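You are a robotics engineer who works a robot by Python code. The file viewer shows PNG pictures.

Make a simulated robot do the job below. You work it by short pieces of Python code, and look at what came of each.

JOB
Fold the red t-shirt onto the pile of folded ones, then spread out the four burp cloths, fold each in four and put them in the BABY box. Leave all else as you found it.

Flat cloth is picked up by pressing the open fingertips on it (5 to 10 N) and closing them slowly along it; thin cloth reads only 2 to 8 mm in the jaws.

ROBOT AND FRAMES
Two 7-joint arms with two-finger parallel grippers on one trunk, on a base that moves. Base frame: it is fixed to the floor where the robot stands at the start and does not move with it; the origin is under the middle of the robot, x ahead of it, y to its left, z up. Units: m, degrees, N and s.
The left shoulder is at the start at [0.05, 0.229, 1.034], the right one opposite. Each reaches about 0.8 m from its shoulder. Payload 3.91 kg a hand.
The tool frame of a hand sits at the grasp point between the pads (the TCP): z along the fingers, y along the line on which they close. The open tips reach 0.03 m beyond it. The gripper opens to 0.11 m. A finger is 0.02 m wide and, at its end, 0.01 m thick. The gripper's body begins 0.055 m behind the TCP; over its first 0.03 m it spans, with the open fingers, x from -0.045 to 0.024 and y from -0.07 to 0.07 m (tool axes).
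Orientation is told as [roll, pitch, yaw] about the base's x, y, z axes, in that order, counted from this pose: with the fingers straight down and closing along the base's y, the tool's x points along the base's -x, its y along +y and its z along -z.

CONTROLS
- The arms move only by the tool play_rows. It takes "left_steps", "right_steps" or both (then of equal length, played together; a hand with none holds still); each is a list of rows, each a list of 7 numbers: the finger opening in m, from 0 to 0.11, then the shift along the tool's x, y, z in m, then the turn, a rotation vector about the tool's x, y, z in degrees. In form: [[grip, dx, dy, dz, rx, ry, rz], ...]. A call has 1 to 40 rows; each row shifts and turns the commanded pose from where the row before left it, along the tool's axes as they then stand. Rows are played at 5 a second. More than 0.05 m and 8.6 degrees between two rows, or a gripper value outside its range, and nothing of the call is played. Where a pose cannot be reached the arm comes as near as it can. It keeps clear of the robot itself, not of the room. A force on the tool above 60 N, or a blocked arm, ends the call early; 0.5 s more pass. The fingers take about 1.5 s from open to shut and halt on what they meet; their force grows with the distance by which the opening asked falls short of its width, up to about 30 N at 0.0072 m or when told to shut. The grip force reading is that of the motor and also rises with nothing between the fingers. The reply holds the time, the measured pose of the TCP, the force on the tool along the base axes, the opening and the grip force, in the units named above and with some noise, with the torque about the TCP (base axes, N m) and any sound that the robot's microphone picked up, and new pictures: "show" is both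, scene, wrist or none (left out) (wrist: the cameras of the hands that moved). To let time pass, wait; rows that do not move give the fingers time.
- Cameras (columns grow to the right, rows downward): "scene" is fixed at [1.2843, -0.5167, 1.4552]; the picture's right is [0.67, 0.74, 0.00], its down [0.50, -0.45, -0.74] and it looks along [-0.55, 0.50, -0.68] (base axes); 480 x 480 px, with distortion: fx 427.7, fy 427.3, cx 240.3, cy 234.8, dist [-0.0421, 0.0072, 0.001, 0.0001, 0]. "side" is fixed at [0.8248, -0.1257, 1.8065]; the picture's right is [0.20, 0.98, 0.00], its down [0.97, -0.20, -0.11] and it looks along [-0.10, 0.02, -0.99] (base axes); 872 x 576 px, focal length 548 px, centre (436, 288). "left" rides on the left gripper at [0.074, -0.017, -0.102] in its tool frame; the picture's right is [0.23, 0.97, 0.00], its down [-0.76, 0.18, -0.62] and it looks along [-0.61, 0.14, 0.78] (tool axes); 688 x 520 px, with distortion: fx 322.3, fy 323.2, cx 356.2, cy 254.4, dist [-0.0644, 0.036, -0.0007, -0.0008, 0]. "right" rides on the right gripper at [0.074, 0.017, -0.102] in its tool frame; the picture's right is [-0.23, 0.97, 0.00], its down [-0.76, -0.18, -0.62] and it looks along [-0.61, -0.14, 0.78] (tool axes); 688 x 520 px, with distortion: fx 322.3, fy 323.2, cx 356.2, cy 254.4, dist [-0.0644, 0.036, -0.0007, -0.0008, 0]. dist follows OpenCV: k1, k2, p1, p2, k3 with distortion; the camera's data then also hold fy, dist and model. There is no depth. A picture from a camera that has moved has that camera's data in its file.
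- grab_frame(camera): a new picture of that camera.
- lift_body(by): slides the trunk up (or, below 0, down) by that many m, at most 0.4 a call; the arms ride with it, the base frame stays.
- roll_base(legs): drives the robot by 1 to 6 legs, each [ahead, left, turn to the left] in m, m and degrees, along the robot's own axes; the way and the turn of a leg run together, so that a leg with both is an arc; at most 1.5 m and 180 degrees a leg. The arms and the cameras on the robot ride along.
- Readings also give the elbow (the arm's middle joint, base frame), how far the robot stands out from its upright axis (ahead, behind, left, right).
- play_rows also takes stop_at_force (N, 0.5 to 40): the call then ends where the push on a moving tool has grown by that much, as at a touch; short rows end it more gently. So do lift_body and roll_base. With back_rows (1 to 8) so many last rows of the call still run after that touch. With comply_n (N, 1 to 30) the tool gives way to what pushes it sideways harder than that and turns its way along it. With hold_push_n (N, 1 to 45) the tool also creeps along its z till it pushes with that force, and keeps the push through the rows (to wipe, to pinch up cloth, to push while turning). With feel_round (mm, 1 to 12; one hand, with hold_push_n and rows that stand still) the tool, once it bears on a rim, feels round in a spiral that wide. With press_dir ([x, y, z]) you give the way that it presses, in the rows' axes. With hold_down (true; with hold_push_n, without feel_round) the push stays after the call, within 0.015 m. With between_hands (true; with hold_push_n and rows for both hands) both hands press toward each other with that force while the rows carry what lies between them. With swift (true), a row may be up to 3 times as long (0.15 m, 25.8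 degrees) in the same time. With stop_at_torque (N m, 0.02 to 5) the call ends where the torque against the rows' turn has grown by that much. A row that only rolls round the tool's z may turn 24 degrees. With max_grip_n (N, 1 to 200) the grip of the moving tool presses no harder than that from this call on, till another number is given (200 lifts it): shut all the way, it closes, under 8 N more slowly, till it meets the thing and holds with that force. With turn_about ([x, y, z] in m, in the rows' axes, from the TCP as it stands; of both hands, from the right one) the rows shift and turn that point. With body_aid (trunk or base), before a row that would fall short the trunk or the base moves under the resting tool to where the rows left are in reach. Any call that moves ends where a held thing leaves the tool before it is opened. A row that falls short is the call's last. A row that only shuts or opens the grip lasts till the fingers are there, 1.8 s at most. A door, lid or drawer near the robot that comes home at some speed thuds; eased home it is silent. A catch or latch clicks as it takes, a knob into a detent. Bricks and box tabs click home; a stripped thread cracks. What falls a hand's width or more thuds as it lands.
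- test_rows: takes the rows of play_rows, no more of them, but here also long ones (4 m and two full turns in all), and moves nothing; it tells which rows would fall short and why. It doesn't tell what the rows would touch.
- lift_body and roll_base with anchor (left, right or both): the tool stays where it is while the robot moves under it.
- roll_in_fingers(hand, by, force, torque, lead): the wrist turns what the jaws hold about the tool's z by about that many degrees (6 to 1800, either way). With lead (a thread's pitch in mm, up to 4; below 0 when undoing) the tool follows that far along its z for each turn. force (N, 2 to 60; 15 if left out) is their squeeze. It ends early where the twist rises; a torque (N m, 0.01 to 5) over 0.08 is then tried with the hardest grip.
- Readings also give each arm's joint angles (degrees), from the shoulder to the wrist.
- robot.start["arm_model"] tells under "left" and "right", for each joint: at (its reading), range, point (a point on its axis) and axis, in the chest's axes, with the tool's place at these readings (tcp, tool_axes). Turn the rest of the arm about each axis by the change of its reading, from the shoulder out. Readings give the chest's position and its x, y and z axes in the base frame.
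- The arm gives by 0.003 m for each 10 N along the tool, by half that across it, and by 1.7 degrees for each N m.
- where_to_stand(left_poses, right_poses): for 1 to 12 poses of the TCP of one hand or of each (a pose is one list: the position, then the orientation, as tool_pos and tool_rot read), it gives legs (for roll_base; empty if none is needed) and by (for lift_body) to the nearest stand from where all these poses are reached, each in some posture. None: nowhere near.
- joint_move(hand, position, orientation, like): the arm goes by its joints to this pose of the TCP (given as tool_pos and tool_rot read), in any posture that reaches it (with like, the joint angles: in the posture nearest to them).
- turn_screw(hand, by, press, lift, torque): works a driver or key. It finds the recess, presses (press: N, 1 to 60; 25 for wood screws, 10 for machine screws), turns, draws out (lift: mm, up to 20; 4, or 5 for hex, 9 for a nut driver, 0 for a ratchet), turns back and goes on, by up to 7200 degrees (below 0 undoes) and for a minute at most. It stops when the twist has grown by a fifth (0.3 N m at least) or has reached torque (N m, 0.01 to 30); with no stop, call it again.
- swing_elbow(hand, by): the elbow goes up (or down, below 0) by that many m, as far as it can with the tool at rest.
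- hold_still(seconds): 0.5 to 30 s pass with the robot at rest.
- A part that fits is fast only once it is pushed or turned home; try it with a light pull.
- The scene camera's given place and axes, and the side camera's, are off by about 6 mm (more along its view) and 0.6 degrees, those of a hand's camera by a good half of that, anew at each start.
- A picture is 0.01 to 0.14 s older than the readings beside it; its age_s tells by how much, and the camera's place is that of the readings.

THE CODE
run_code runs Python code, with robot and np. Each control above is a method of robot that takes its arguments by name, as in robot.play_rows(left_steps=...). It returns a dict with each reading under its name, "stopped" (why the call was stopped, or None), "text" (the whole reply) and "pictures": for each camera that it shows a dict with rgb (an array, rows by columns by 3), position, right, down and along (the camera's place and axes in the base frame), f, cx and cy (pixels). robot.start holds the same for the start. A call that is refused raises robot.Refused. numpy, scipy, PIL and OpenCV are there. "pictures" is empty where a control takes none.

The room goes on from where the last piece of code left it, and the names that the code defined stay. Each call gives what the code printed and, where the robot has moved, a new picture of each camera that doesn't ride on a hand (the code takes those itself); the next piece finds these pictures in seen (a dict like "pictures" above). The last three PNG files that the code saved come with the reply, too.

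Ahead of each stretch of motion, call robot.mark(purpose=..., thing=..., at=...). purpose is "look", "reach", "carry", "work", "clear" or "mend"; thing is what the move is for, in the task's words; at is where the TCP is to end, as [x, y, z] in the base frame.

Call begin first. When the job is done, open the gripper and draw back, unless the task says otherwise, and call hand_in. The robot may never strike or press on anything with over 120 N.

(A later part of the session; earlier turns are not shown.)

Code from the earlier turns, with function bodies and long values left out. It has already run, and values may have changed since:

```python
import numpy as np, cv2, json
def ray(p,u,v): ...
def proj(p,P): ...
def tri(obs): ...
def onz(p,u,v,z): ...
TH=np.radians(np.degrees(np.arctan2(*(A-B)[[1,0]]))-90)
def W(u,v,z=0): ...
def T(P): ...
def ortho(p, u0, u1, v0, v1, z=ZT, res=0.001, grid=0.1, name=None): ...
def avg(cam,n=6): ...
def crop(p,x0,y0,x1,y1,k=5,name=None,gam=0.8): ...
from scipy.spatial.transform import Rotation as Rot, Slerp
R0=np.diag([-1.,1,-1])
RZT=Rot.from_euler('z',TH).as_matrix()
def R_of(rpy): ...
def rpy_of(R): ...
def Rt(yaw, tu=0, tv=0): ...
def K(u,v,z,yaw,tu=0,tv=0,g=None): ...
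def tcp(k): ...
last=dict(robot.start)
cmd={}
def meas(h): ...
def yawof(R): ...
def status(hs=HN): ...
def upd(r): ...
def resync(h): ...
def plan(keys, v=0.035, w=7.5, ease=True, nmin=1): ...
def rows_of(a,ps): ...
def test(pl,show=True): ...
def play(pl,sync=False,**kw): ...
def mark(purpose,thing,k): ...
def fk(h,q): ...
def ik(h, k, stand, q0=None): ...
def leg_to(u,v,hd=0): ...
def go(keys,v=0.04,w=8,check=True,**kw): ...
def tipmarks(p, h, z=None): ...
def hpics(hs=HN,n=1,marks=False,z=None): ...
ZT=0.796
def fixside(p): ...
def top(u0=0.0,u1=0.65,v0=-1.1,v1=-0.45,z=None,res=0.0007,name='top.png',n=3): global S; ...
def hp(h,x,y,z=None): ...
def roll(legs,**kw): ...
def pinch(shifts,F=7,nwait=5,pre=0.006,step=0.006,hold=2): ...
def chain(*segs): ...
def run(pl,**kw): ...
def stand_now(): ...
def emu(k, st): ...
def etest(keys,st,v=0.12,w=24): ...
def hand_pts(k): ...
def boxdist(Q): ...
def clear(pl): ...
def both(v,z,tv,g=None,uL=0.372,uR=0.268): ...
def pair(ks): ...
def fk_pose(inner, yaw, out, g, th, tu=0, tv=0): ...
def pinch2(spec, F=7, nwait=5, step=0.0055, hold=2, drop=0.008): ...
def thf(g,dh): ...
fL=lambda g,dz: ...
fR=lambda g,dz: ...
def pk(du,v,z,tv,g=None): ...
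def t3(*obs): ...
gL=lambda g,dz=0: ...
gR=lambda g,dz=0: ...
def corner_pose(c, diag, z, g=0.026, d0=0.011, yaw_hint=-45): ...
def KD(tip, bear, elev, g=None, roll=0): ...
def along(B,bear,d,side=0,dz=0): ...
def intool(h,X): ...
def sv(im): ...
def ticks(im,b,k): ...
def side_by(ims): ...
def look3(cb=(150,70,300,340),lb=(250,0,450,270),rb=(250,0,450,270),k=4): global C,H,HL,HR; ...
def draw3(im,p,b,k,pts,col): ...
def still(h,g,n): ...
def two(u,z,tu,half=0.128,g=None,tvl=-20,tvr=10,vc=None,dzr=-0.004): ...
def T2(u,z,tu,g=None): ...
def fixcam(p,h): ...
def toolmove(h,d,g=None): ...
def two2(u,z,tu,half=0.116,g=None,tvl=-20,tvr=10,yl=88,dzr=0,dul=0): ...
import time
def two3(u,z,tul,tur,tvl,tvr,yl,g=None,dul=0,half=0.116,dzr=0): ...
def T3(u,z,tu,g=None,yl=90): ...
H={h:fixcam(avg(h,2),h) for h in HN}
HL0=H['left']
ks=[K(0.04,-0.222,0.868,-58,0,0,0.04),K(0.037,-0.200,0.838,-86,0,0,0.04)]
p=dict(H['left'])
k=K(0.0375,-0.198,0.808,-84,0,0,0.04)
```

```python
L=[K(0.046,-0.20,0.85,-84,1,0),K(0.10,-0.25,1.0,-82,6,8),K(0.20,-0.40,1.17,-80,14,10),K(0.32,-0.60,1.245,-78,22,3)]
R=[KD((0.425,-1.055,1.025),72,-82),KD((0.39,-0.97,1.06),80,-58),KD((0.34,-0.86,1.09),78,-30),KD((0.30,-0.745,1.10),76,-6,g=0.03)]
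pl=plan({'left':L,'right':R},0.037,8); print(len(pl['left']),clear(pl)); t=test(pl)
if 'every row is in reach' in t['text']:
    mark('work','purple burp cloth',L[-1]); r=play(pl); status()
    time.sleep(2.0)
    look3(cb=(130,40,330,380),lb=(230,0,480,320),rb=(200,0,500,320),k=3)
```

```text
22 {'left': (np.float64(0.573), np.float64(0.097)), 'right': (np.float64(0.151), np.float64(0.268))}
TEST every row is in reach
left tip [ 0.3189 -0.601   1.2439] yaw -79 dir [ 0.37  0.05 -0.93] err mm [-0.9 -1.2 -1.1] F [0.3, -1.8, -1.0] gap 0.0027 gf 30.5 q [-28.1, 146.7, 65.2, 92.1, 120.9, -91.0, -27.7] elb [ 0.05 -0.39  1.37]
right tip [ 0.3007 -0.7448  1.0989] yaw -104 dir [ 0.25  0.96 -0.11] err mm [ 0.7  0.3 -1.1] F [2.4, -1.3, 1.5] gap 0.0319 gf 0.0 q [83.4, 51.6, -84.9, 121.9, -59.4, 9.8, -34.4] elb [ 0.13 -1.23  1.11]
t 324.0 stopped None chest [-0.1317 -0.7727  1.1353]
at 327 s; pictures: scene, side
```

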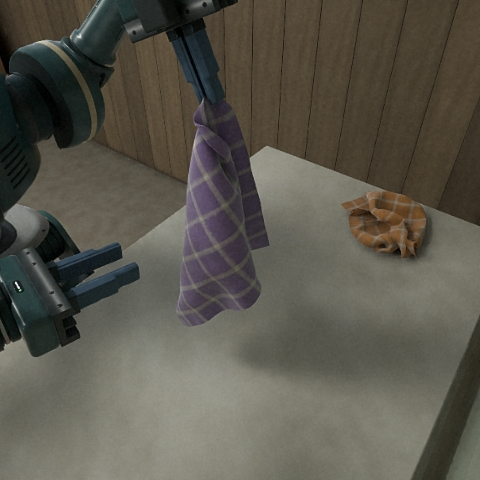

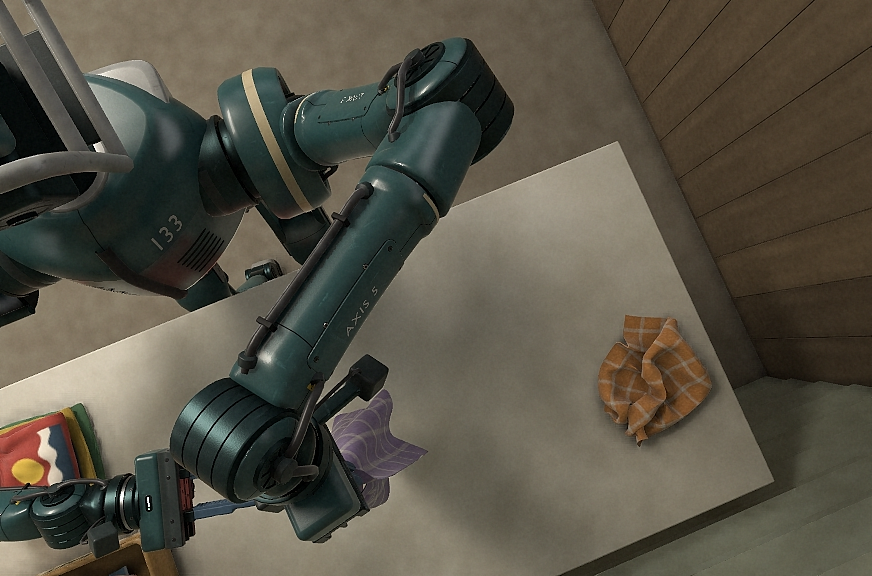

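```python
C=avg('scene',4); S=fixside(avg('side',3)); HR=fixcam(avg('right',2),'right'); HL=fixcam(avg('left',2),'left')
sv(side_by([ticks(crop(C,160,80,290,340,4,gam=.7),(160,80,290,340),4),ticks(crop(S,320,375,440,520,6,gam=.7),(320,375,440,520),6)]))
sv(side_by([ticks(crop(HR,220,0,480,320,3,gam=.8),(220,0,480,320),3),ticks(crop(HL,240,0,520,260,3,gam=.9),(240,0,520,260),3)]))
```

```text
at 328 s; pictures: p40.png, p41.png
```

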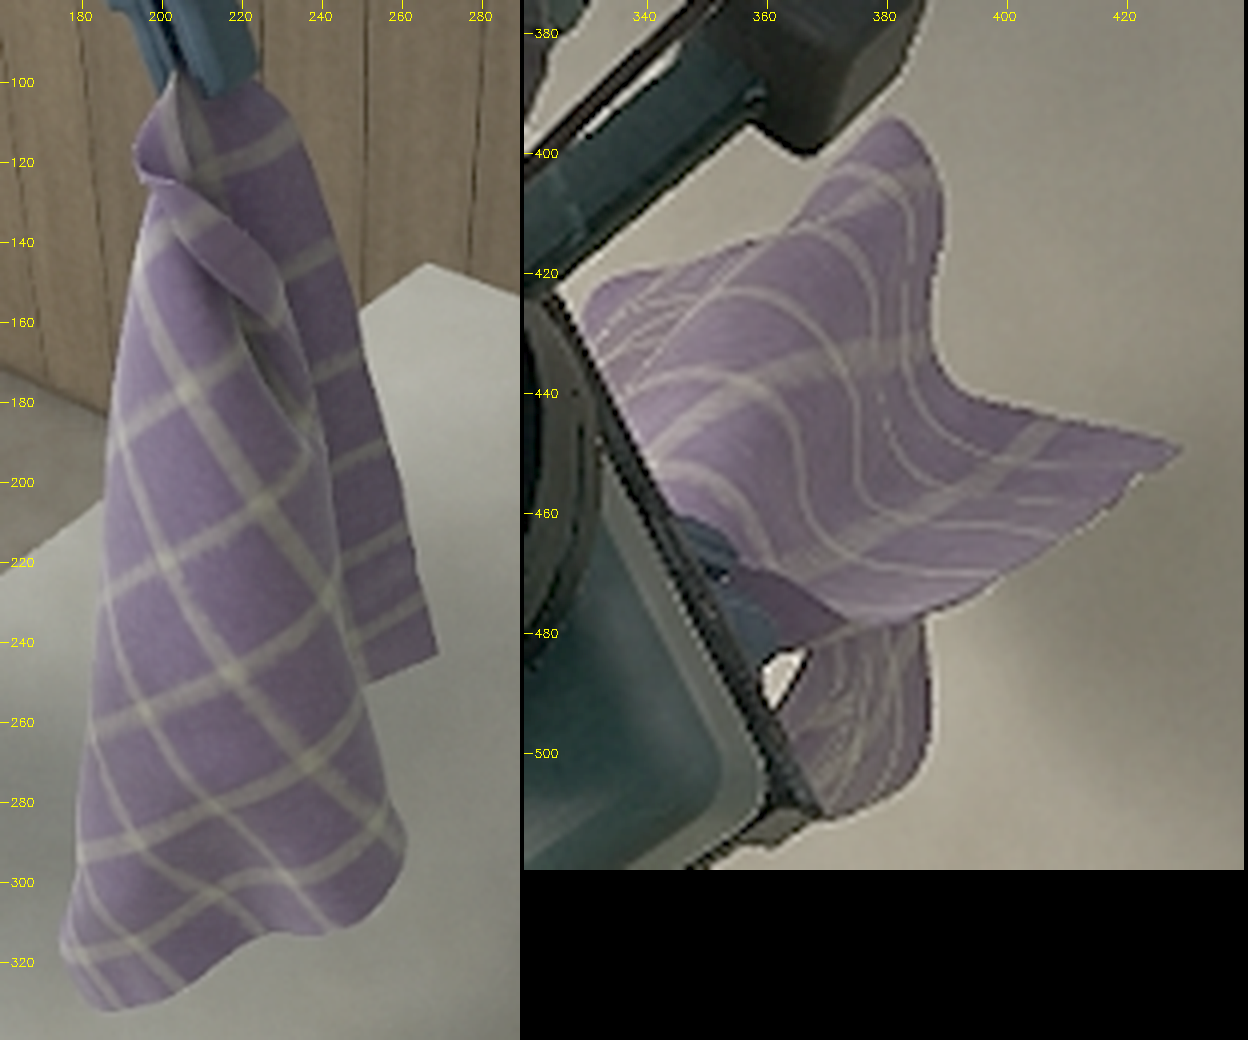

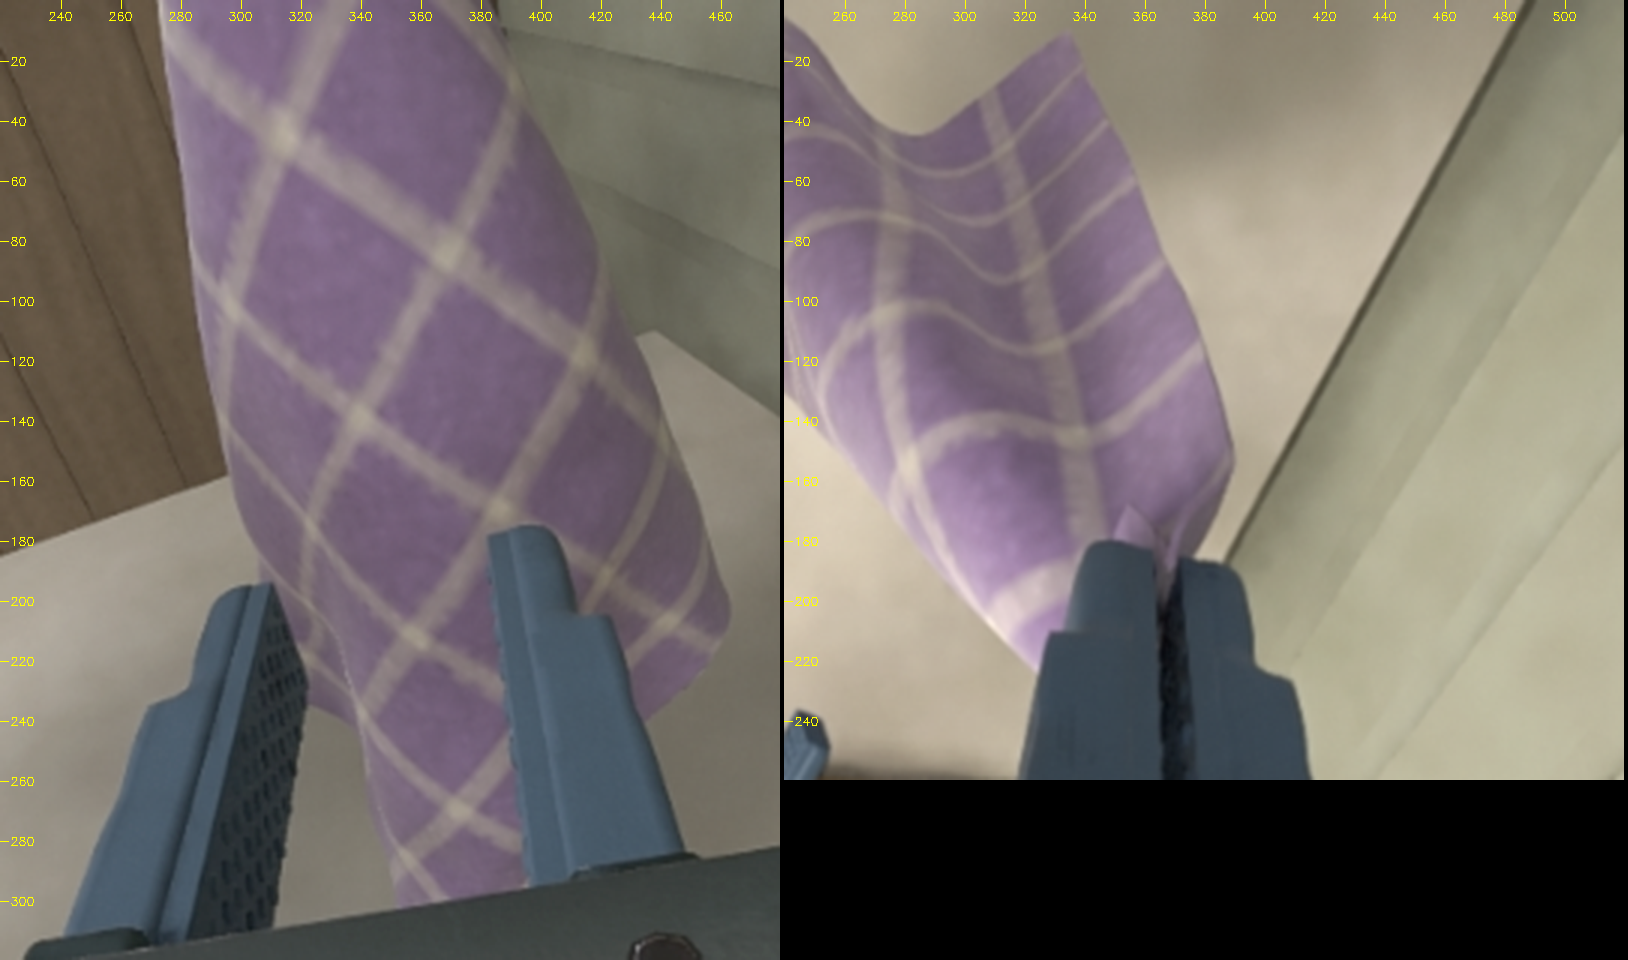

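```python
X,e=t3((C,269,243),(S,429,449),(HL,334,11)); print('corner',X,e)
X2,e=t3((S,406,445),(HL,308,30)); print('bottom stripe',X2,e)
X3,e=t3((C,258,212),(HL,357,60)); print('edge up',X3,e)
tipL=T(meas('left')['tip']); d=X-tipL; print('dist',np.linalg.norm(d),'bear',np.degrees(np.arctan2(d[1],d[0])),'r',np.hypot(*d[:2]),'sheet bear',np.degrees(np.arctan2(*(X-X2)[1::-1])))
```

```text
corner [ 0.3589 -0.5343  1.0031] 0.0019
bottom stripe [ 0.3389 -0.5589  1.0159] 0.0006
edge up [ 0.3591 -0.5619  1.0845] 0.005
dist 0.2530375016972188 bear 59.02388701575291 r 0.07781393396315835 sheet bear 50.888608746045584
at 328 s; pictures: none, as the robot has not moved
```

```python
rot=[K(0.32,-0.60,1.245,-140,22,3),K(0.32,-0.60,1.245,-205,22,3)]
st=[K(0.28,-0.61,1.21,-195,15,-5),K(0.22,-0.622,1.16,-187,8,-14),K(0.17,-0.63,1.115,-180,2,-20)]
lay=[K(0.24,-0.63,1.035,-180,0,-18),K(0.33,-0.63,0.965,-180,0,-15),K(0.42,-0.63,0.88,-180,0,-10),K(0.487,-0.63,0.812,-180,0,-6)]
nx=[K(0.48,-0.62,0.86,-165,0,-3),K(0.37,-0.61,0.845,-90,0,0),K(0.37,-0.61,0.80,-90,0,0),K(0.42,-0.61,0.955,-90,6,0),K(0.25,-0.61,0.812,-90,18,0)]
for nm,ks in (('rot',rot),('st',rot+st),('lay',rot+st+lay),('nx',rot+st+lay+nx)):
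    pl=plan({'left':ks},0.07,14,ease=False); print(nm,len(pl['left']),test(pl,False)['text'][:700])
```

```text
rot 10 every row is in reach
st 13 every row is in reach
lay 19 left hand would fall short: row 17, 18, 19 (row 17: joint 1, 2 at its end (1 is at the shoulder); short by 0.018 m and 1.0 degrees; another posture of the arm reaches the last pose; with body_aid the robot looks for a place from which the rows are in reach)
nx 32 left hand would fall short: row 17, 18, 19, 20, 21, 22, 23, 24, 25, 26, 27, 28, 29, 32 (row 17: joint 1, 2 at its end (1 is at the shoulder); short by 0.021 m and 1.0 degrees; another posture of the arm reaches the last pose; with body_aid the robot looks for a place from which the rows are in reach)
at 328 s; pictures: scene, side
```

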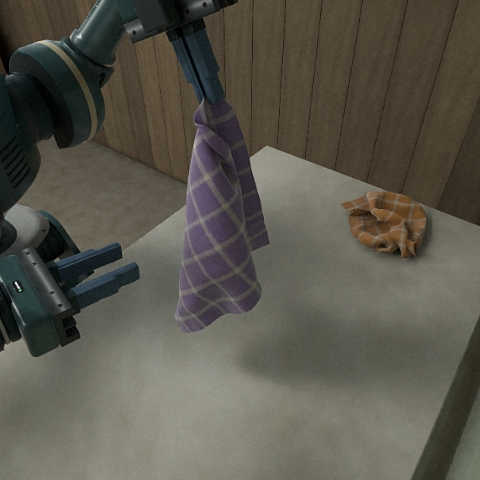

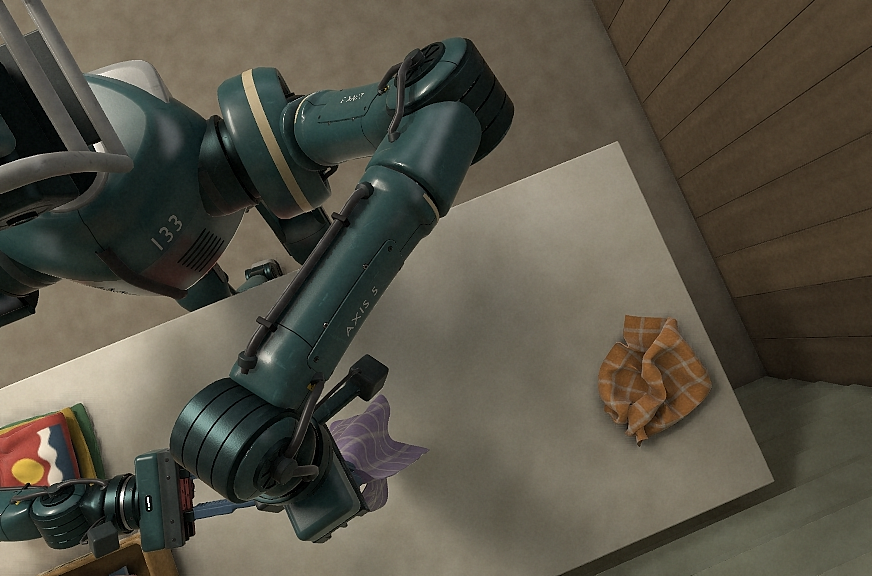

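```python
stand=(-0.1317,-0.7727,1.1353,0)
kT=K(0.32,-0.60,1.245,-205,22,3)
q0=np.array(last['left_joint angles']); 
q1,e1,e2,el=ik('left',kT,stand,[135,36,-92,93,107,-104,-148]); print(np.round(q1,1),e1,e2,el)
Rc=Rot.from_euler('z',TH).as_matrix(); pc=W(*stand[:3])
def jpath(q0,q1,n=11):
    for s in np.linspace(0,1,n):
        p,Rm,pts=fk('left',q0+(q1-q0)*s); Rw=Rc@Rm; tip=Rc@p+pc+0.03*Rw[:,2]
        print(round(s,1),np.round(T(tip),3),'dir',np.round(RZT.T@Rw[:,2],2),'elb',np.round(T(Rc@pts[3]+pc),2))
jpath(q0,q1)
```

```text
[ 135.4   36.5  -91.3   92.   107.8 -104.2 -148.6] 3.324188255073955e-05 1.7958815008009336e-05 [ 0.102  -0.3754  1.3208]
0.0 [ 0.319 -0.601  1.244] dir [ 0.37  0.05 -0.93] elb [ 0.05 -0.39  1.37]
0.1 [ 0.302 -0.475  1.288] dir [ 0.45  0.09 -0.89] elb [-0.02 -0.34  1.36]
0.2 [ 0.266 -0.371  1.293] dir [ 0.49  0.05 -0.87] elb [-0.08 -0.29  1.32]
0.3 [ 0.238 -0.305  1.262] dir [ 0.52 -0.06 -0.85] elb [-0.11 -0.26  1.26]
0.4 [ 0.237 -0.284  1.215] dir [ 0.52 -0.22 -0.82] elb [-0.11 -0.24  1.2 ]
0.5 [ 0.261 -0.306  1.176] dir [ 0.48 -0.38 -0.79] elb [-0.07 -0.23  1.15]
0.6 [ 0.295 -0.362  1.16 ] dir [ 0.41 -0.49 -0.77] elb [-0.02 -0.24  1.13]
0.7 [ 0.322 -0.437  1.168] dir [ 0.31 -0.52 -0.8 ] elb [ 0.04 -0.26  1.14]
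0.8 [ 0.333 -0.511  1.19 ] dir [ 0.26 -0.43 -0.87] elb [ 0.09 -0.29  1.18]
0.9 [ 0.33  -0.569  1.215] dir [ 0.28 -0.23 -0.93] elb [ 0.11 -0.33  1.25]
1.0 [ 0.32  -0.6    1.245] dir [ 0.37  0.05 -0.93] elb [ 0.1  -0.38  1.32]
at 328 s; pictures: none, as the robot has not moved
```

```python
def jstats(q0,q1,n=21):
    P=[];D=[]
    for s in np.linspace(0,1,n):
        p,Rm,pts=fk('left',q0+(q1-q0)*s); P.append(T(Rc@p+pc)); D.append(RZT.T@Rc@Rm[:,2])
    P=np.array(P);D=np.array(D); a,b=P[0],P[-1]; d=b-a
    t=np.clip((P-a)@d/max(d@d,1e-9),0,1); dev=np.linalg.norm(P-a-t[:,None]*d,axis=1).max()
    tip=P+0.03*D
    return dev,tip[:,2].min(),tip[:,1].max(),tip[:,0].min(),np.degrees(np.arccos(-D[:,2])).max(),np.linalg.norm(np.diff(P,axis=0),axis=1).sum()
res=[]
for u in (0.24,0.30):
  for v in (-0.50,-0.44,-0.38):
    for z in (1.25,1.31):
      for tu in (25,35):
        for j1 in (110,135,160):
            k=K(u,v,z,-200,tu,0)
            q1,e1,e2,el=ik('left',k,stand,[j1,50,-j1+45,95,107,-100,-148])
            if e1<1 and e2<1 and q1[1]<88: res.append(((u,v,z,tu),np.round(q1),np.round(jstats(q0,q1),3)))
res.sort(key=lambda r:r[2][5]+abs(r[0][1]+0.6))
for x in res:
    if x[2][0]<0.2 and x[2][1]>1.19: print(x)
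print(len(res))
```

```text
((0.24, -0.5, 1.25, 35), array([ 125.,   61.,  -64.,  116.,  102., -113., -143.]), array([ 0.198,  1.2  , -0.309,  0.195, 34.999,  0.593]))
((0.24, -0.44, 1.25, 35), array([ 125.,   70.,  -65.,  113.,  101., -113., -155.]), array([ 0.159,  1.205, -0.291,  0.183, 34.999,  0.576]))
((0.24, -0.44, 1.25, 35), array([ 142.,   72.,  -85.,  113.,  104., -107., -156.]), array([ 0.168,  1.2  , -0.284,  0.181, 35.856,  0.603]))
((0.24, -0.44, 1.25, 25), array([ 142.,   66.,  -87.,  105.,  109., -113., -157.]), array([ 0.176,  1.191, -0.28 ,  0.181, 32.958,  0.625]))
((0.24, -0.44, 1.25, 25), array([ 142.,   66.,  -87.,  105.,  109., -113., -157.]), array([ 0.176,  1.191, -0.28 ,  0.181, 32.958,  0.625]))
((0.3, -0.44, 1.25, 35), array([ 118.,   64.,  -64.,  105.,   92., -110., -160.]), array([ 0.196,  1.192, -0.267,  0.206, 34.999,  0.637]))
((0.24, -0.44, 1.25, 35), array([ 165.,   71., -112.,  113.,  108., -100., -158.]), array([ 0.176,  1.192, -0.276,  0.181, 39.289,  0.639]))
((0.24, -0.38, 1.25, 35), array([ 126.,   77.,  -67.,  108.,   98., -113., -167.]), array([ 0.131,  1.209, -0.266,  0.172, 35.   ,  0.579]))
((0.24, -0.44, 1.31, 35), array([ 145.,   64.,  -83.,  101.,  105., -113., -159.]), array([ 0.192,  1.222, -0.272,  0.181, 38.343,  0.65 ]))
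((0.24, -0.44, 1.31, 35), array([ 147.,   64.,  -84.,  101.,  105., -113., -159.]), array([ 0.193,  1.222, -0.272,  0.181, 38.523,  0.651]))
((0.24, -0.38, 1.25, 35), array([ 142.,   78.,  -85.,  108.,  101., -109., -167.]), array([ 0.142,  1.201, -0.258,  0.167, 35.416,  0.612]))
((0.24, -0.44, 1.31, 35), array([ 166.,   63., -110.,  101.,  112., -104., -162.]), array([ 0.196,  1.214, -0.269,  0.185, 42.183,  0.678]))
((0.3, -0.38, 1.25, 35), array([ 115.,   69.,  -60.,  100.,   90., -111., -170.]), array([ 0.166,  1.198, -0.246,  0.198, 35.028,  0.628]))
((0.3, -0.38, 1.25, 35), array([ 116.,   70.,  -61.,  100.,   90., -111., -170.]), array([ 0.167,  1.198, -0.246,  0.198, 35.028,  0.629]))
((0.3, -0.38, 1.25, 35), array([ 117.,   70.,  -62.,  100.,   91., -110., -170.]), array([ 0.167,  1.198, -0.246,  0.198, 35.029,  0.63 ]))
((0.24, -0.38, 1.31, 35), array([ 151.,   69.,  -90.,   96.,  103., -113., -170.]), array([ 0.168,  1.219, -0.245,  0.169, 38.408,  0.667]))
((0.24, -0.38, 1.31, 35), array([ 151.,   69.,  -90.,   96.,  103., -113., -170.]), array([ 0.168,  1.219, -0.245,  0.169, 38.407,  0.667]))
((0.24, -0.38, 1.31, 35), array([ 151.,   69.,  -90.,   96.,  103., -113., -170.]), array([ 0.168,  1.219, -0.245,  0.169, 38.407,  0.667]))
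60
at 328 s; pictures: none, as the robot has not moved
```

```python
def rpy(k): return [float(x) for x in Rot.from_matrix(k['R']@R0.T).as_euler('xyz',degrees=True)]
print(np.round(rpy(meas('left')),1),last['left_tool_rot'])
kM=K(0.24,-0.45,1.255,-165,34,0,0.0)
q1,e1,e2,el=ik('left',kM,stand,[138,70,-80,113,103,-108,-120]); print(np.round(q1,1),e1,e2,np.round(jstats(q0,q1),3))
kT=K(0.32,-0.60,1.245,-205,22,3,0.0)
mark('mend','purple burp cloth',kT)
try:
    r=robot.joint_move(hand='left',position=[float(x) for x in tcp(kM)],orientation=rpy(kM),like=[float(x) for x in q1]); upd(r); cmd['left']=dict(kM); status()
except robot.Refused as e: print('refused',e)
```

```text
[ 21.9  -1.6 -67.8] [21.9, -1.6, -67.8]
[ 138.3   69.1  -80.1  112.2  104.1 -109.4 -119. ] 5.2062171397318305e-05 2.972641401369525e-05 [ 0.174  1.203 -0.288  0.184 35.198  0.602]
left tip [ 0.2399 -0.4495  1.2551] yaw -162 dir [ 0.56  0.   -0.83] err mm [-0.2  0.5  0.1] F [0.0, -2.4, -1.0] gap 0.0027 gf 30.4 q [18.4, 129.6, 21.6, 112.2, 126.1, -77.8, -133.5] elb [-0.13 -0.31  1.33]
right tip [ 0.3006 -0.7449  1.099 ] yaw -104 dir [ 0.25  0.96 -0.11] err mm [ 0.6  0.2 -1. ] F [2.5, -1.3, 1.6] gap 0.0319 gf 0.1 q [83.4, 51.6, -85.0, 121.9, -59.4, 9.9, -34.4] elb [ 0.13 -1.23  1.11]
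t 330.9 stopped None chest [-0.1318 -0.7726  1.1354]
at 331 s; pictures: scene, side
```

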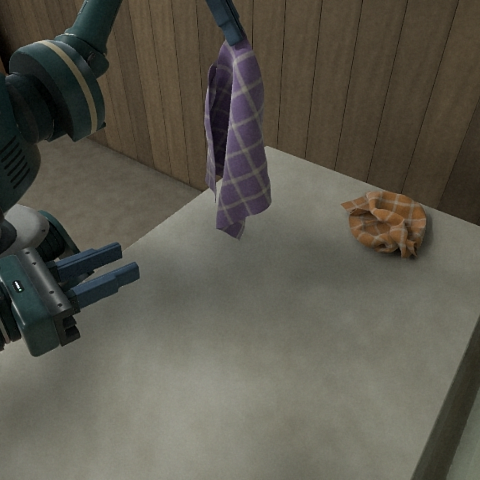

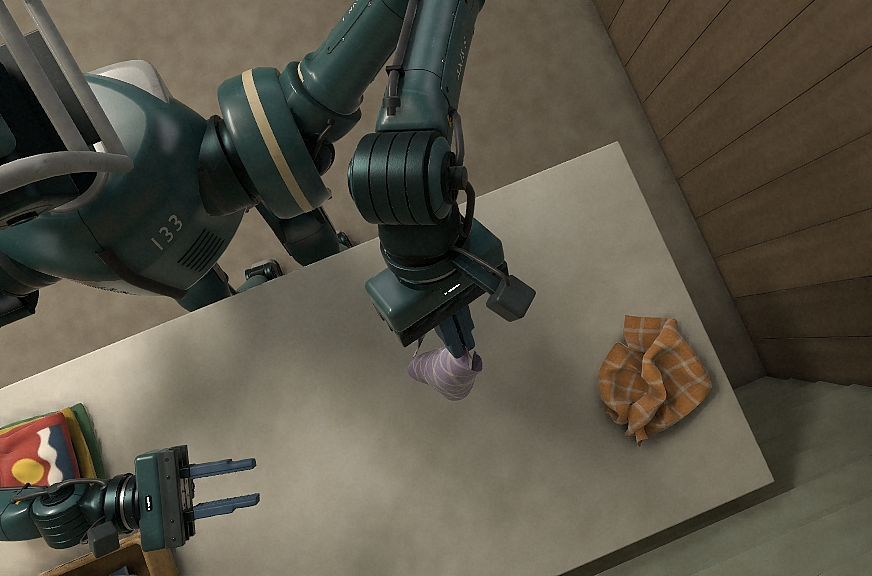

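```python
print(r['text'])
q0=np.array(last['left_joint angles'])
p,Rm,pts=fk('left',q0); print([np.round(T(Rc@x+pc),3) for x in pts])
```

```text
clock: 330.9
left_tool_pos: [0.8141, -0.1063, 1.2799]
left_tool_rot: [10.0, 32.8, -151.1]
left_ft_force: [0.0, -2.4, -1.0]
left_wrist_torque: [0.27, -0.05, 0.22]
left_finger_gap: 0.0027
left_grasp_force: 30.4
left_joint angles: [18.4, 129.6, 21.6, 112.2, 126.1, -77.8, -133.5]
left_elbow: [0.442, -0.0349, 1.3339]
right_tool_pos: [0.9437, -0.4117, 1.1022]
right_tool_rot: [0.6, 83.9, -93.0]
right_ft_force: [2.5, -1.3, 1.6]
right_wrist_torque: [-0.18, 0.02, 0.35]
right_finger_gap: 0.0319
right_grasp_force: 0.1
right_joint angles: [83.4, 51.6, -85.0, 121.9, -59.4, 9.9, -34.4]
right_elbow: [0.8649, -0.8928, 1.113]
trunk travel left (down, up): [-0.355, 0.148]
robot x, y, heading: [0.5277, -0.4898, 10.9]
stands out: [0.46, 0.3, 0.54, 0.52]
chest position: [0.526, -0.4902, 1.1354]
chest axes: [[0.9822, 0.1876, 0.0001], [-0.1876, 0.9822, -0.0001], [-0.0001, 0.0001, 1.0]]
[array([-0.082, -0.608,  1.135]), array([-0.082, -0.544,  1.135]), array([-0.1  , -0.472,  1.192]), array([-0.128, -0.309,  1.334]), array([-0.048, -0.346,  1.377]), array([ 0.117, -0.45 ,  1.437]), array([ 0.148, -0.449,  1.392])]
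at 331 s; pictures: none, as the robot has not moved
```

```python
def jstats2(q0,q1,n=31):
    P=np.array([T(Rc@fk('left',q0+(q1-q0)*s)[0]+pc) for s in np.linspace(0,1,n)])
    a,b=P[0],P[-1]; lin=a+(b-a)*np.linspace(0,1,n)[:,None]
    return (*jstats(q0,q1,n),min(a[2],b[2])-P[:,2].min(),np.linalg.norm(P-lin,axis=1).max())
res=[]
for u in (0.24,0.30):
  for v in (-0.58,-0.52,-0.46,-0.40):
    for z in (1.20,1.23):
      for tu in (22,34):
        for j1 in (100,120,140):
            k=K(u,v,z,-195,tu,0)
            q1,e1,e2,el=ik('left',k,stand,[j1,55,-j1+45,105,107,-100,-148])
            if e1<1 and e2<1 and q1[1]<88 and q1[5]>-109: res.append(((u,v,z,tu),np.round(q1).tolist(),np.round(jstats2(q0,q1),3).tolist()))
res.sort(key=lambda r:r[2][5]+abs(r[0][1]+0.6))
for x in res:
    if x[2][0]<0.17 and x[2][6]<0.035: print(x)
print(len(res))
```

```text
((0.24, -0.58, 1.2, 34), [128.0, 53.0, -75.0, 125.0, 103.0, -104.0, -122.0], [0.089, 1.175, -0.388, 0.215, 38.927, 0.315, 0.026, 0.117])
((0.24, -0.58, 1.2, 34), [144.0, 54.0, -93.0, 125.0, 107.0, -94.0, -124.0], [0.087, 1.182, -0.387, 0.216, 42.623, 0.315, 0.021, 0.115])
((0.24, -0.58, 1.2, 22), [142.0, 50.0, -94.0, 115.0, 115.0, -99.0, -129.0], [0.09, 1.18, -0.385, 0.216, 42.244, 0.325, 0.025, 0.119])
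((0.24, -0.58, 1.2, 22), [128.0, 50.0, -77.0, 115.0, 110.0, -108.0, -125.0], [0.092, 1.174, -0.385, 0.215, 38.71, 0.326, 0.03, 0.122])
((0.24, -0.52, 1.2, 34), [126.0, 64.0, -73.0, 125.0, 102.0, -105.0, -133.0], [0.099, 1.174, -0.379, 0.208, 37.473, 0.276, 0.027, 0.111])
((0.24, -0.52, 1.2, 34), [144.0, 65.0, -93.0, 125.0, 105.0, -98.0, -134.0], [0.1, 1.176, -0.376, 0.208, 40.458, 0.283, 0.026, 0.112])
((0.24, -0.52, 1.2, 22), [142.0, 60.0, -95.0, 115.0, 113.0, -103.0, -138.0], [0.103, 1.173, -0.374, 0.209, 39.464, 0.296, 0.031, 0.116])
((0.3, -0.58, 1.2, 34), [138.0, 50.0, -95.0, 115.0, 101.0, -91.0, -130.0], [0.1, 1.171, -0.374, 0.226, 42.944, 0.357, 0.031, 0.132])
((0.24, -0.46, 1.2, 34), [125.0, 74.0, -72.0, 123.0, 101.0, -106.0, -145.0], [0.105, 1.176, -0.364, 0.201, 36.895, 0.248, 0.025, 0.106])
((0.24, -0.46, 1.2, 34), [144.0, 75.0, -93.0, 123.0, 103.0, -101.0, -146.0], [0.111, 1.173, -0.359, 0.201, 39.071, 0.265, 0.028, 0.112])
((0.3, -0.52, 1.2, 34), [139.0, 60.0, -96.0, 116.0, 99.0, -93.0, -140.0], [0.111, 1.168, -0.363, 0.221, 41.375, 0.326, 0.034, 0.128])
((0.3, -0.46, 1.2, 34), [106.0, 65.0, -56.0, 114.0, 90.0, -109.0, -149.0], [0.119, 1.171, -0.351, 0.219, 36.548, 0.287, 0.029, 0.12])
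((0.24, -0.4, 1.2, 34), [124.0, 82.0, -71.0, 118.0, 99.0, -106.0, -157.0], [0.076, 1.18, -0.341, 0.196, 37.103, 0.236, 0.021, 0.103])
((0.3, -0.46, 1.2, 34), [122.0, 68.0, -76.0, 114.0, 94.0, -101.0, -149.0], [0.122, 1.169, -0.348, 0.217, 38.15, 0.297, 0.032, 0.123])
((0.24, -0.4, 1.2, 34), [144.0, 82.0, -93.0, 118.0, 101.0, -103.0, -158.0], [0.083, 1.174, -0.336, 0.193, 38.568, 0.259, 0.027, 0.113])
((0.3, -0.4, 1.2, 34), [104.0, 73.0, -55.0, 109.0, 90.0, -107.0, -160.0], [0.104, 1.178, -0.33, 0.218, 37.321, 0.268, 0.022, 0.111])
((0.3, -0.4, 1.2, 34), [121.0, 75.0, -75.0, 109.0, 93.0, -101.0, -160.0], [0.11, 1.173, -0.327, 0.215, 38.495, 0.285, 0.028, 0.118])
((0.3, -0.4, 1.2, 34), [139.0, 75.0, -97.0, 109.0, 96.0, -97.0, -161.0], [0.115, 1.167, -0.326, 0.212, 40.193, 0.301, 0.034, 0.124])
49
at 331 s; pictures: none, as the robot has not moved
```

```python
kM=K(0.26,-0.58,1.20,-200,30,0,0.0)
q1,e1,e2,el=ik('left',kM,stand,[140,52,-92,120,104,-95,-130]); print(np.round(q1,1),e1,e2,np.round(jstats2(q0,q1),3))
mark('mend','purple burp cloth',kM)
try:
    r=robot.joint_move(hand='left',position=[float(x) for x in tcp(kM)],orientation=rpy(kM),like=[float(x) for x in q1]); upd(r); cmd['left']=dict(kM); status()
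except robot.Refused as e: print('refused',e)
time.sleep(2.4)
```

```text
[ 139.3   51.8  -91.8  118.4  106.9  -96.  -132.6] 8.565197037240794e-05 6.144961643456638e-05 [ 0.092  1.177 -0.382  0.219 42.005  0.331  0.026  0.122]
refused it found no way there; nothing moved
at 331 s; pictures: scene, side
```

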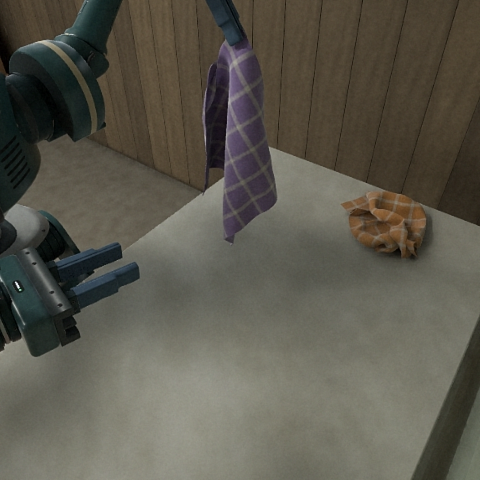

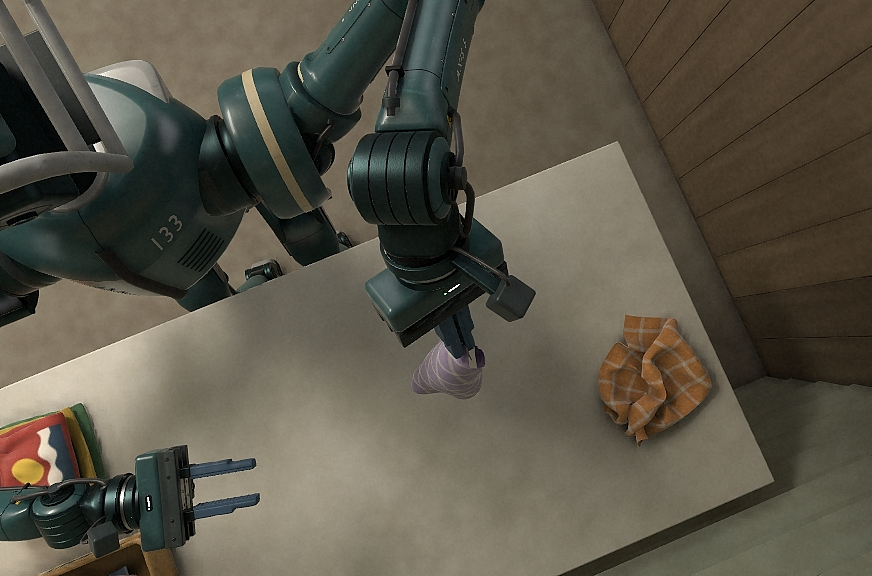

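```python
E0=np.array([-0.082,-0.233,1.135])
def wrist(k): return T(k['tip']-0.22*k['R'][:,2])
print(wrist(cmd['left']))
tail=[K(0.30,-0.60,1.22,-200,25,0),K(0.17,-0.63,1.115,-180,2,-20),K(0.33,-0.63,0.965,-180,0,-15),K(0.487,-0.63,0.812,-180,0,-6)]
def tryp(ks):
    p1=plan({'left':ks+tail[:1]},0.035,8); sv0=dict(cmd); cmd['left']=p1['left'][-1]
    p2=plan({'left':tail[1:]},0.12,20,ease=False); cmd.update(sv0)
    pl={'left':p1['left']+p2['left']}; t=test(pl,False); return len(p1['left']),len(pl['left']),t
n1,n2,t=tryp([]); print({k:(v if k!='pictures' else 0) for k,v in t.items()})
for A in [(0.26,-0.42,1.17,45),(0.26,-0.38,1.17,45),(0.24,-0.36,1.18,45),(0.22,-0.34,1.18,40),(0.26,-0.40,1.18,55),(0.24,-0.36,1.18,55),(0.20,-0.40,1.17,40),(0.20,-0.36,1.17,45)]:
    k=K(*A[:3],-170,A[3],0); n1,n2,t=tryp([k]); print(A,round(np.linalg.norm(wrist(k)-E0),3),n1,n2,t['text'][:160])
```

```text
[ 0.117  -0.45    1.4374]
{'stopped': None, 'text': 'left hand would fall short: row 11, 12 (row 11: joint 1, 2 at its end (1 is at the shoulder); short by 0.042 m and 2.0 degrees; another posture of the arm reaches the last pose; with body_aid the robot looks for a place from which the rows are in reach)', 'left hand would fall short': 'row 11, 12 (row 11: joint 1, 2 at its end (1 is at the shoulder); short by 0.042 m and 2.0 degrees; another posture of the arm reaches the last pose; with body_aid the robot looks for a place from which the rows are in reach)', 'pictures': 0}
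(0.26, -0.42, 1.17, 45) 0.326 11 17 left hand would fall short: row 16, 17 (row 16: joint 1, 2 at its end (1 is at the shoulder); short by 0.042 m and 2.0 degrees; another posture of the arm reach
(0.26, -0.38, 1.17, 45) 0.304 13 19 left hand would fall short: row 18, 19 (row 18: joint 1, 2 at its end (1 is at the shoulder); short by 0.042 m and 2.0 degrees; another posture of the arm reach
(0.24, -0.36, 1.18, 45) 0.29 13 19 left hand would fall short: row 18, 19 (row 18: joint 1, 2 at its end (1 is at the shoulder); short by 0.042 m and 2.0 degrees; another posture of the arm reach
(0.22, -0.34, 1.18, 40) 0.288 14 20 left hand would fall short: row 19, 20 (row 19: joint 1, 2 at its end (1 is at the shoulder); short by 0.042 m and 2.0 degrees; another posture of the arm reach
(0.26, -0.4, 1.18, 55) 0.289 12 18 left hand would fall short: row 17, 18 (row 17: joint 1, 2 at its end (1 is at the shoulder); short by 0.042 m and 2.0 degrees; another posture of the arm reach
(0.24, -0.36, 1.18, 55) 0.256 14 20 left hand would fall short: row 19, 20 (row 19: joint 1, 2 at its end (1 is at the shoulder); short by 0.042 m and 2.0 degrees; another posture of the arm reach
(0.2, -0.4, 1.17, 40) 0.298 12 18 left hand would fall short: row 17, 18 (row 17: joint 1, 2 at its end (1 is at the shoulder); short by 0.042 m and 2.0 degrees; another posture of the arm reach
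(0.2, -0.36, 1.17, 45) 0.262 14 20 left hand would fall short: row 19, 20 (row 19: joint 1, 2 at its end (1 is at the shoulder); short by 0.042 m and 2.0 degrees; another posture of the arm reach
at 335 s; pictures: scene, side
```

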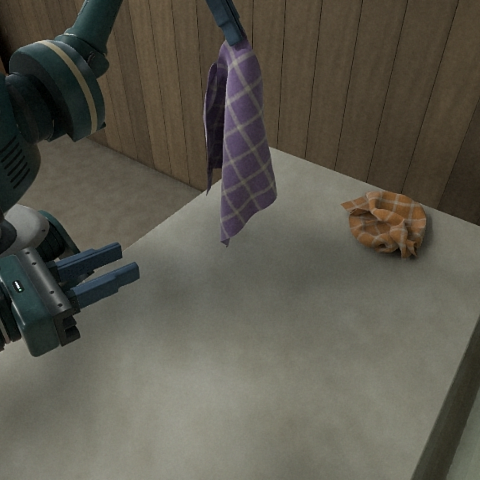

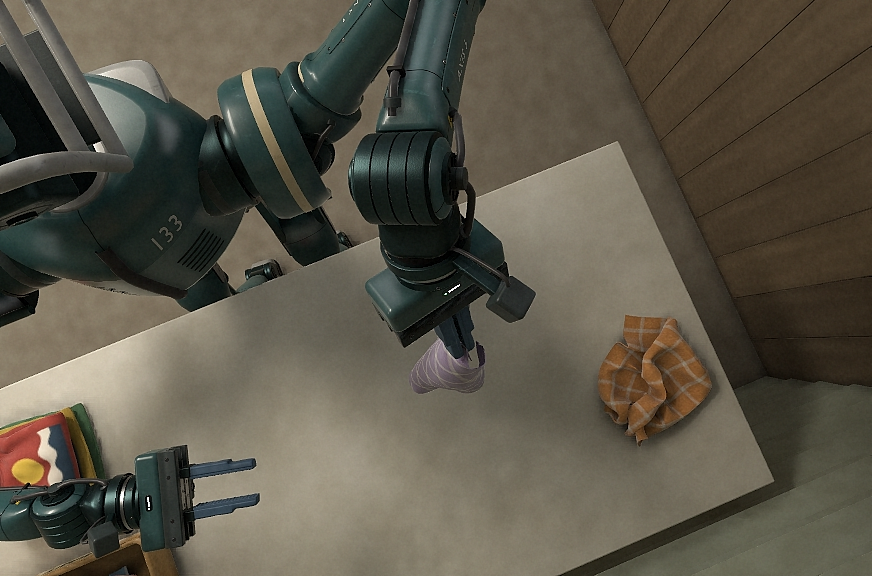

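```python
m0=meas('left'); cb=m0['R'].T@np.array([0,0,-0.38])
def jstats3(q0,q1,n=21):
    P=[];Rs=[]
    for s in np.linspace(0,1,n):
        p,Rm,_=fk('left',q0+(q1-q0)*s); P.append(Rc@p+pc); Rs.append(Rc@Rm)
    P=np.array(P);Rs=np.array(Rs); ss=np.linspace(0,1,n)
    lin=P[0]+(P[-1]-P[0])*ss[:,None]; sl=Slerp([0,1],Rot.from_matrix(Rs[[0,-1]]))(ss)
    od=np.degrees((sl.inv()*Rot.from_matrix(Rs)).magnitude()).max()
    bot=P+Rs@(cb+np.array([0,0,0.03]))
    return np.linalg.norm(P-lin,axis=1).max(),min(P[0,2],P[-1,2])-P[:,2].min(),od,bot[:,2].min(),np.linalg.norm(P[-1]-P[0])
res=[]
for u in (0.24,0.28):
  for v in (-0.46,-0.42,-0.38):
    for z in (1.20,1.23):
      for tu in (35,45,55):
        for j1 in (50,80,110):
            k=K(u,v,z,-170,tu,0)
            q1,e1,e2,el=ik('left',k,stand,[j1,78,-j1+40,112,100,-95,-140])
            if e1<1 and e2<1 and q1[1]<84 and q1[5]>-108: res.append(((u,v,z,tu),np.round(q1).tolist(),np.round(jstats3(q0,q1),3).tolist()))
res.sort(key=lambda r:r[2][0])
for x in res[:20]: print(x)
```

```text
((0.24, -0.38, 1.23, 55), [47.0, 75.0, 18.0, 127.0, 84.0, -107.0, -137.0], [0.031, 0.0, 1.925, 0.861, 0.077])
((0.28, -0.38, 1.2, 55), [39.0, 73.0, 17.0, 127.0, 77.0, -100.0, -139.0], [0.033, 0.0, 2.083, 0.839, 0.099])
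((0.24, -0.38, 1.2, 45), [48.0, 81.0, 10.0, 124.0, 90.0, -106.0, -136.0], [0.035, 0.0, 1.592, 0.827, 0.091])
((0.24, -0.42, 1.2, 55), [45.0, 75.0, 16.0, 136.0, 83.0, -105.0, -129.0], [0.036, 0.0, 3.608, 0.83, 0.07])
((0.24, -0.42, 1.23, 55), [67.0, 82.0, -6.0, 131.0, 88.0, -100.0, -128.0], [0.053, 0.007, 4.778, 0.849, 0.045])
((0.28, -0.42, 1.2, 55), [57.0, 81.0, -7.0, 131.0, 81.0, -93.0, -129.0], [0.056, 0.002, 4.48, 0.828, 0.076])
((0.24, -0.46, 1.2, 55), [69.0, 76.0, -10.0, 139.0, 84.0, -103.0, -119.0], [0.065, 0.008, 7.025, 0.816, 0.064])
((0.28, -0.38, 1.2, 45), [66.0, 77.0, -12.0, 119.0, 84.0, -104.0, -138.0], [0.066, 0.002, 5.672, 0.822, 0.097])
((0.24, -0.46, 1.2, 55), [88.0, 84.0, -32.0, 139.0, 87.0, -94.0, -118.0], [0.075, 0.008, 9.653, 0.818, 0.064])
((0.24, -0.42, 1.2, 45), [89.0, 84.0, -33.0, 128.0, 93.0, -101.0, -128.0], [0.075, 0.006, 9.766, 0.816, 0.066])
((0.28, -0.42, 1.23, 55), [72.0, 73.0, -13.0, 126.0, 79.0, -103.0, -130.0], [0.075, 0.015, 6.288, 0.84, 0.054])
((0.24, -0.46, 1.23, 55), [94.0, 77.0, -32.0, 134.0, 88.0, -102.0, -119.0], [0.083, 0.021, 10.889, 0.833, 0.035])
((0.28, -0.46, 1.2, 55), [71.0, 69.0, -17.0, 134.0, 75.0, -104.0, -122.0], [0.083, 0.014, 7.806, 0.809, 0.071])
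((0.28, -0.42, 1.23, 55), [88.0, 81.0, -34.0, 126.0, 84.0, -94.0, -129.0], [0.083, 0.016, 9.574, 0.841, 0.054])
((0.24, -0.46, 1.2, 45), [93.0, 75.0, -36.0, 131.0, 91.0, -107.0, -118.0], [0.086, 0.014, 12.504, 0.807, 0.06])
((0.28, -0.42, 1.2, 45), [88.0, 78.0, -37.0, 123.0, 86.0, -101.0, -129.0], [0.089, 0.011, 11.101, 0.811, 0.074])
((0.28, -0.38, 1.23, 45), [91.0, 78.0, -35.0, 115.0, 87.0, -104.0, -138.0], [0.089, 0.017, 10.814, 0.837, 0.083])
((0.28, -0.46, 1.2, 55), [86.0, 78.0, -36.0, 134.0, 80.0, -94.0, -120.0], [0.09, 0.013, 10.681, 0.812, 0.071])
((0.28, -0.46, 1.23, 55), [92.0, 73.0, -36.0, 129.0, 81.0, -100.0, -121.0], [0.097, 0.027, 11.723, 0.828, 0.047])
((0.24, -0.46, 1.23, 55), [120.0, 82.0, -61.0, 134.0, 90.0, -95.0, -119.0], [0.098, 0.025, 15.19, 0.834, 0.035])
at 335 s; pictures: none, as the robot has not moved
```

```python
kM=K(0.255,-0.385,1.23,-172,55,0,0.0)
q1,e1,e2,el=ik('left',kM,stand,[58,77,2,126,84,-102,-137]); print(np.round(q1,1),e1,e2,np.round(jstats3(q0,q1),3))
mark('mend','purple burp cloth',kM)
try:
    r=robot.joint_move(hand='left',position=[float(x) for x in tcp(kM)],orientation=rpy(kM),like=[float(x) for x in q1]); upd(r); cmd['left']=dict(kM); status()
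    n1,n2,t=tryp([]); print(n1,n2,t['text'])
except robot.Refused as e: print('refused',e)
```

```text
[  52.5   75.5   10.4  125.7   82.5 -104.7 -138.9] 0.001162569910388561 0.00039892709475491803 [0.041 0.002 1.512 0.858 0.072]
left tip [ 0.2552 -0.385   1.2301] yaw -166 dir [ 0.82  0.   -0.57] err mm [ 0.2 -0.   0.1] F [0.0, -3.5, -1.6] gap 0.0027 gf 30.2 q [38.9, 145.0, -18.4, 125.6, 131.4, -35.6, -159.6] elb [-0.22 -0.36  1.34]
right tip [ 0.3007 -0.7449  1.0988] yaw -104 dir [ 0.25  0.96 -0.11] err mm [ 0.7  0.2 -1.2] F [2.5, -1.3, 1.8] gap 0.0319 gf 0.1 q [83.6, 51.6, -85.0, 121.9, -59.4, 9.9, -34.2] elb [ 0.13 -1.23  1.11]
t 336.5 stopped None chest [-0.1316 -0.7727  1.1341]
8 14 every row is in reach
at 337 s; pictures: scene, side
```

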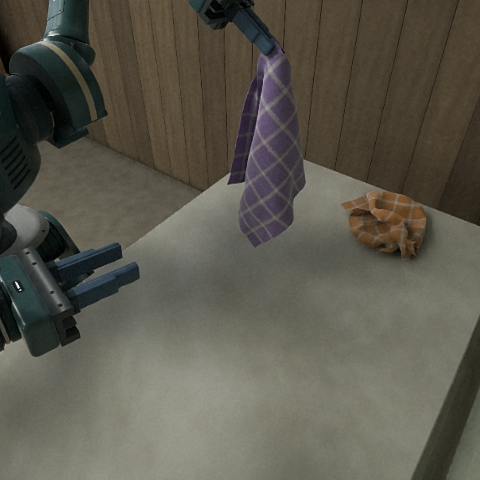

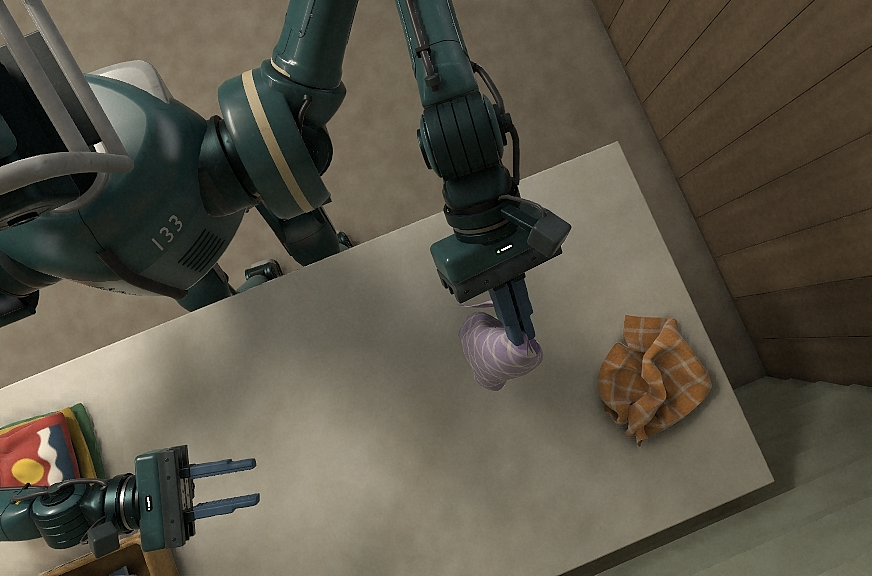

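```python
time.sleep(2.4)
C=avg('scene',3); S=fixside(avg('side',3)); HR=fixcam(avg('right',2),'right'); HL=fixcam(avg('left',2),'left')
sv(side_by([ticks(crop(C,210,20,320,260,4,gam=.7),(210,20,320,260),4),ticks(crop(S,440,270,560,400,6,gam=.7),(440,270,560,400),6)]))
sv(side_by([ticks(crop(HR,200,0,400,260,4,gam=.8),(200,0,400,260),4),ticks(crop(HL,240,0,520,330,3,gam=.9),(240,0,520,330),3)]))
```

```text
at 341 s; pictures: p42.png, p43.png
```

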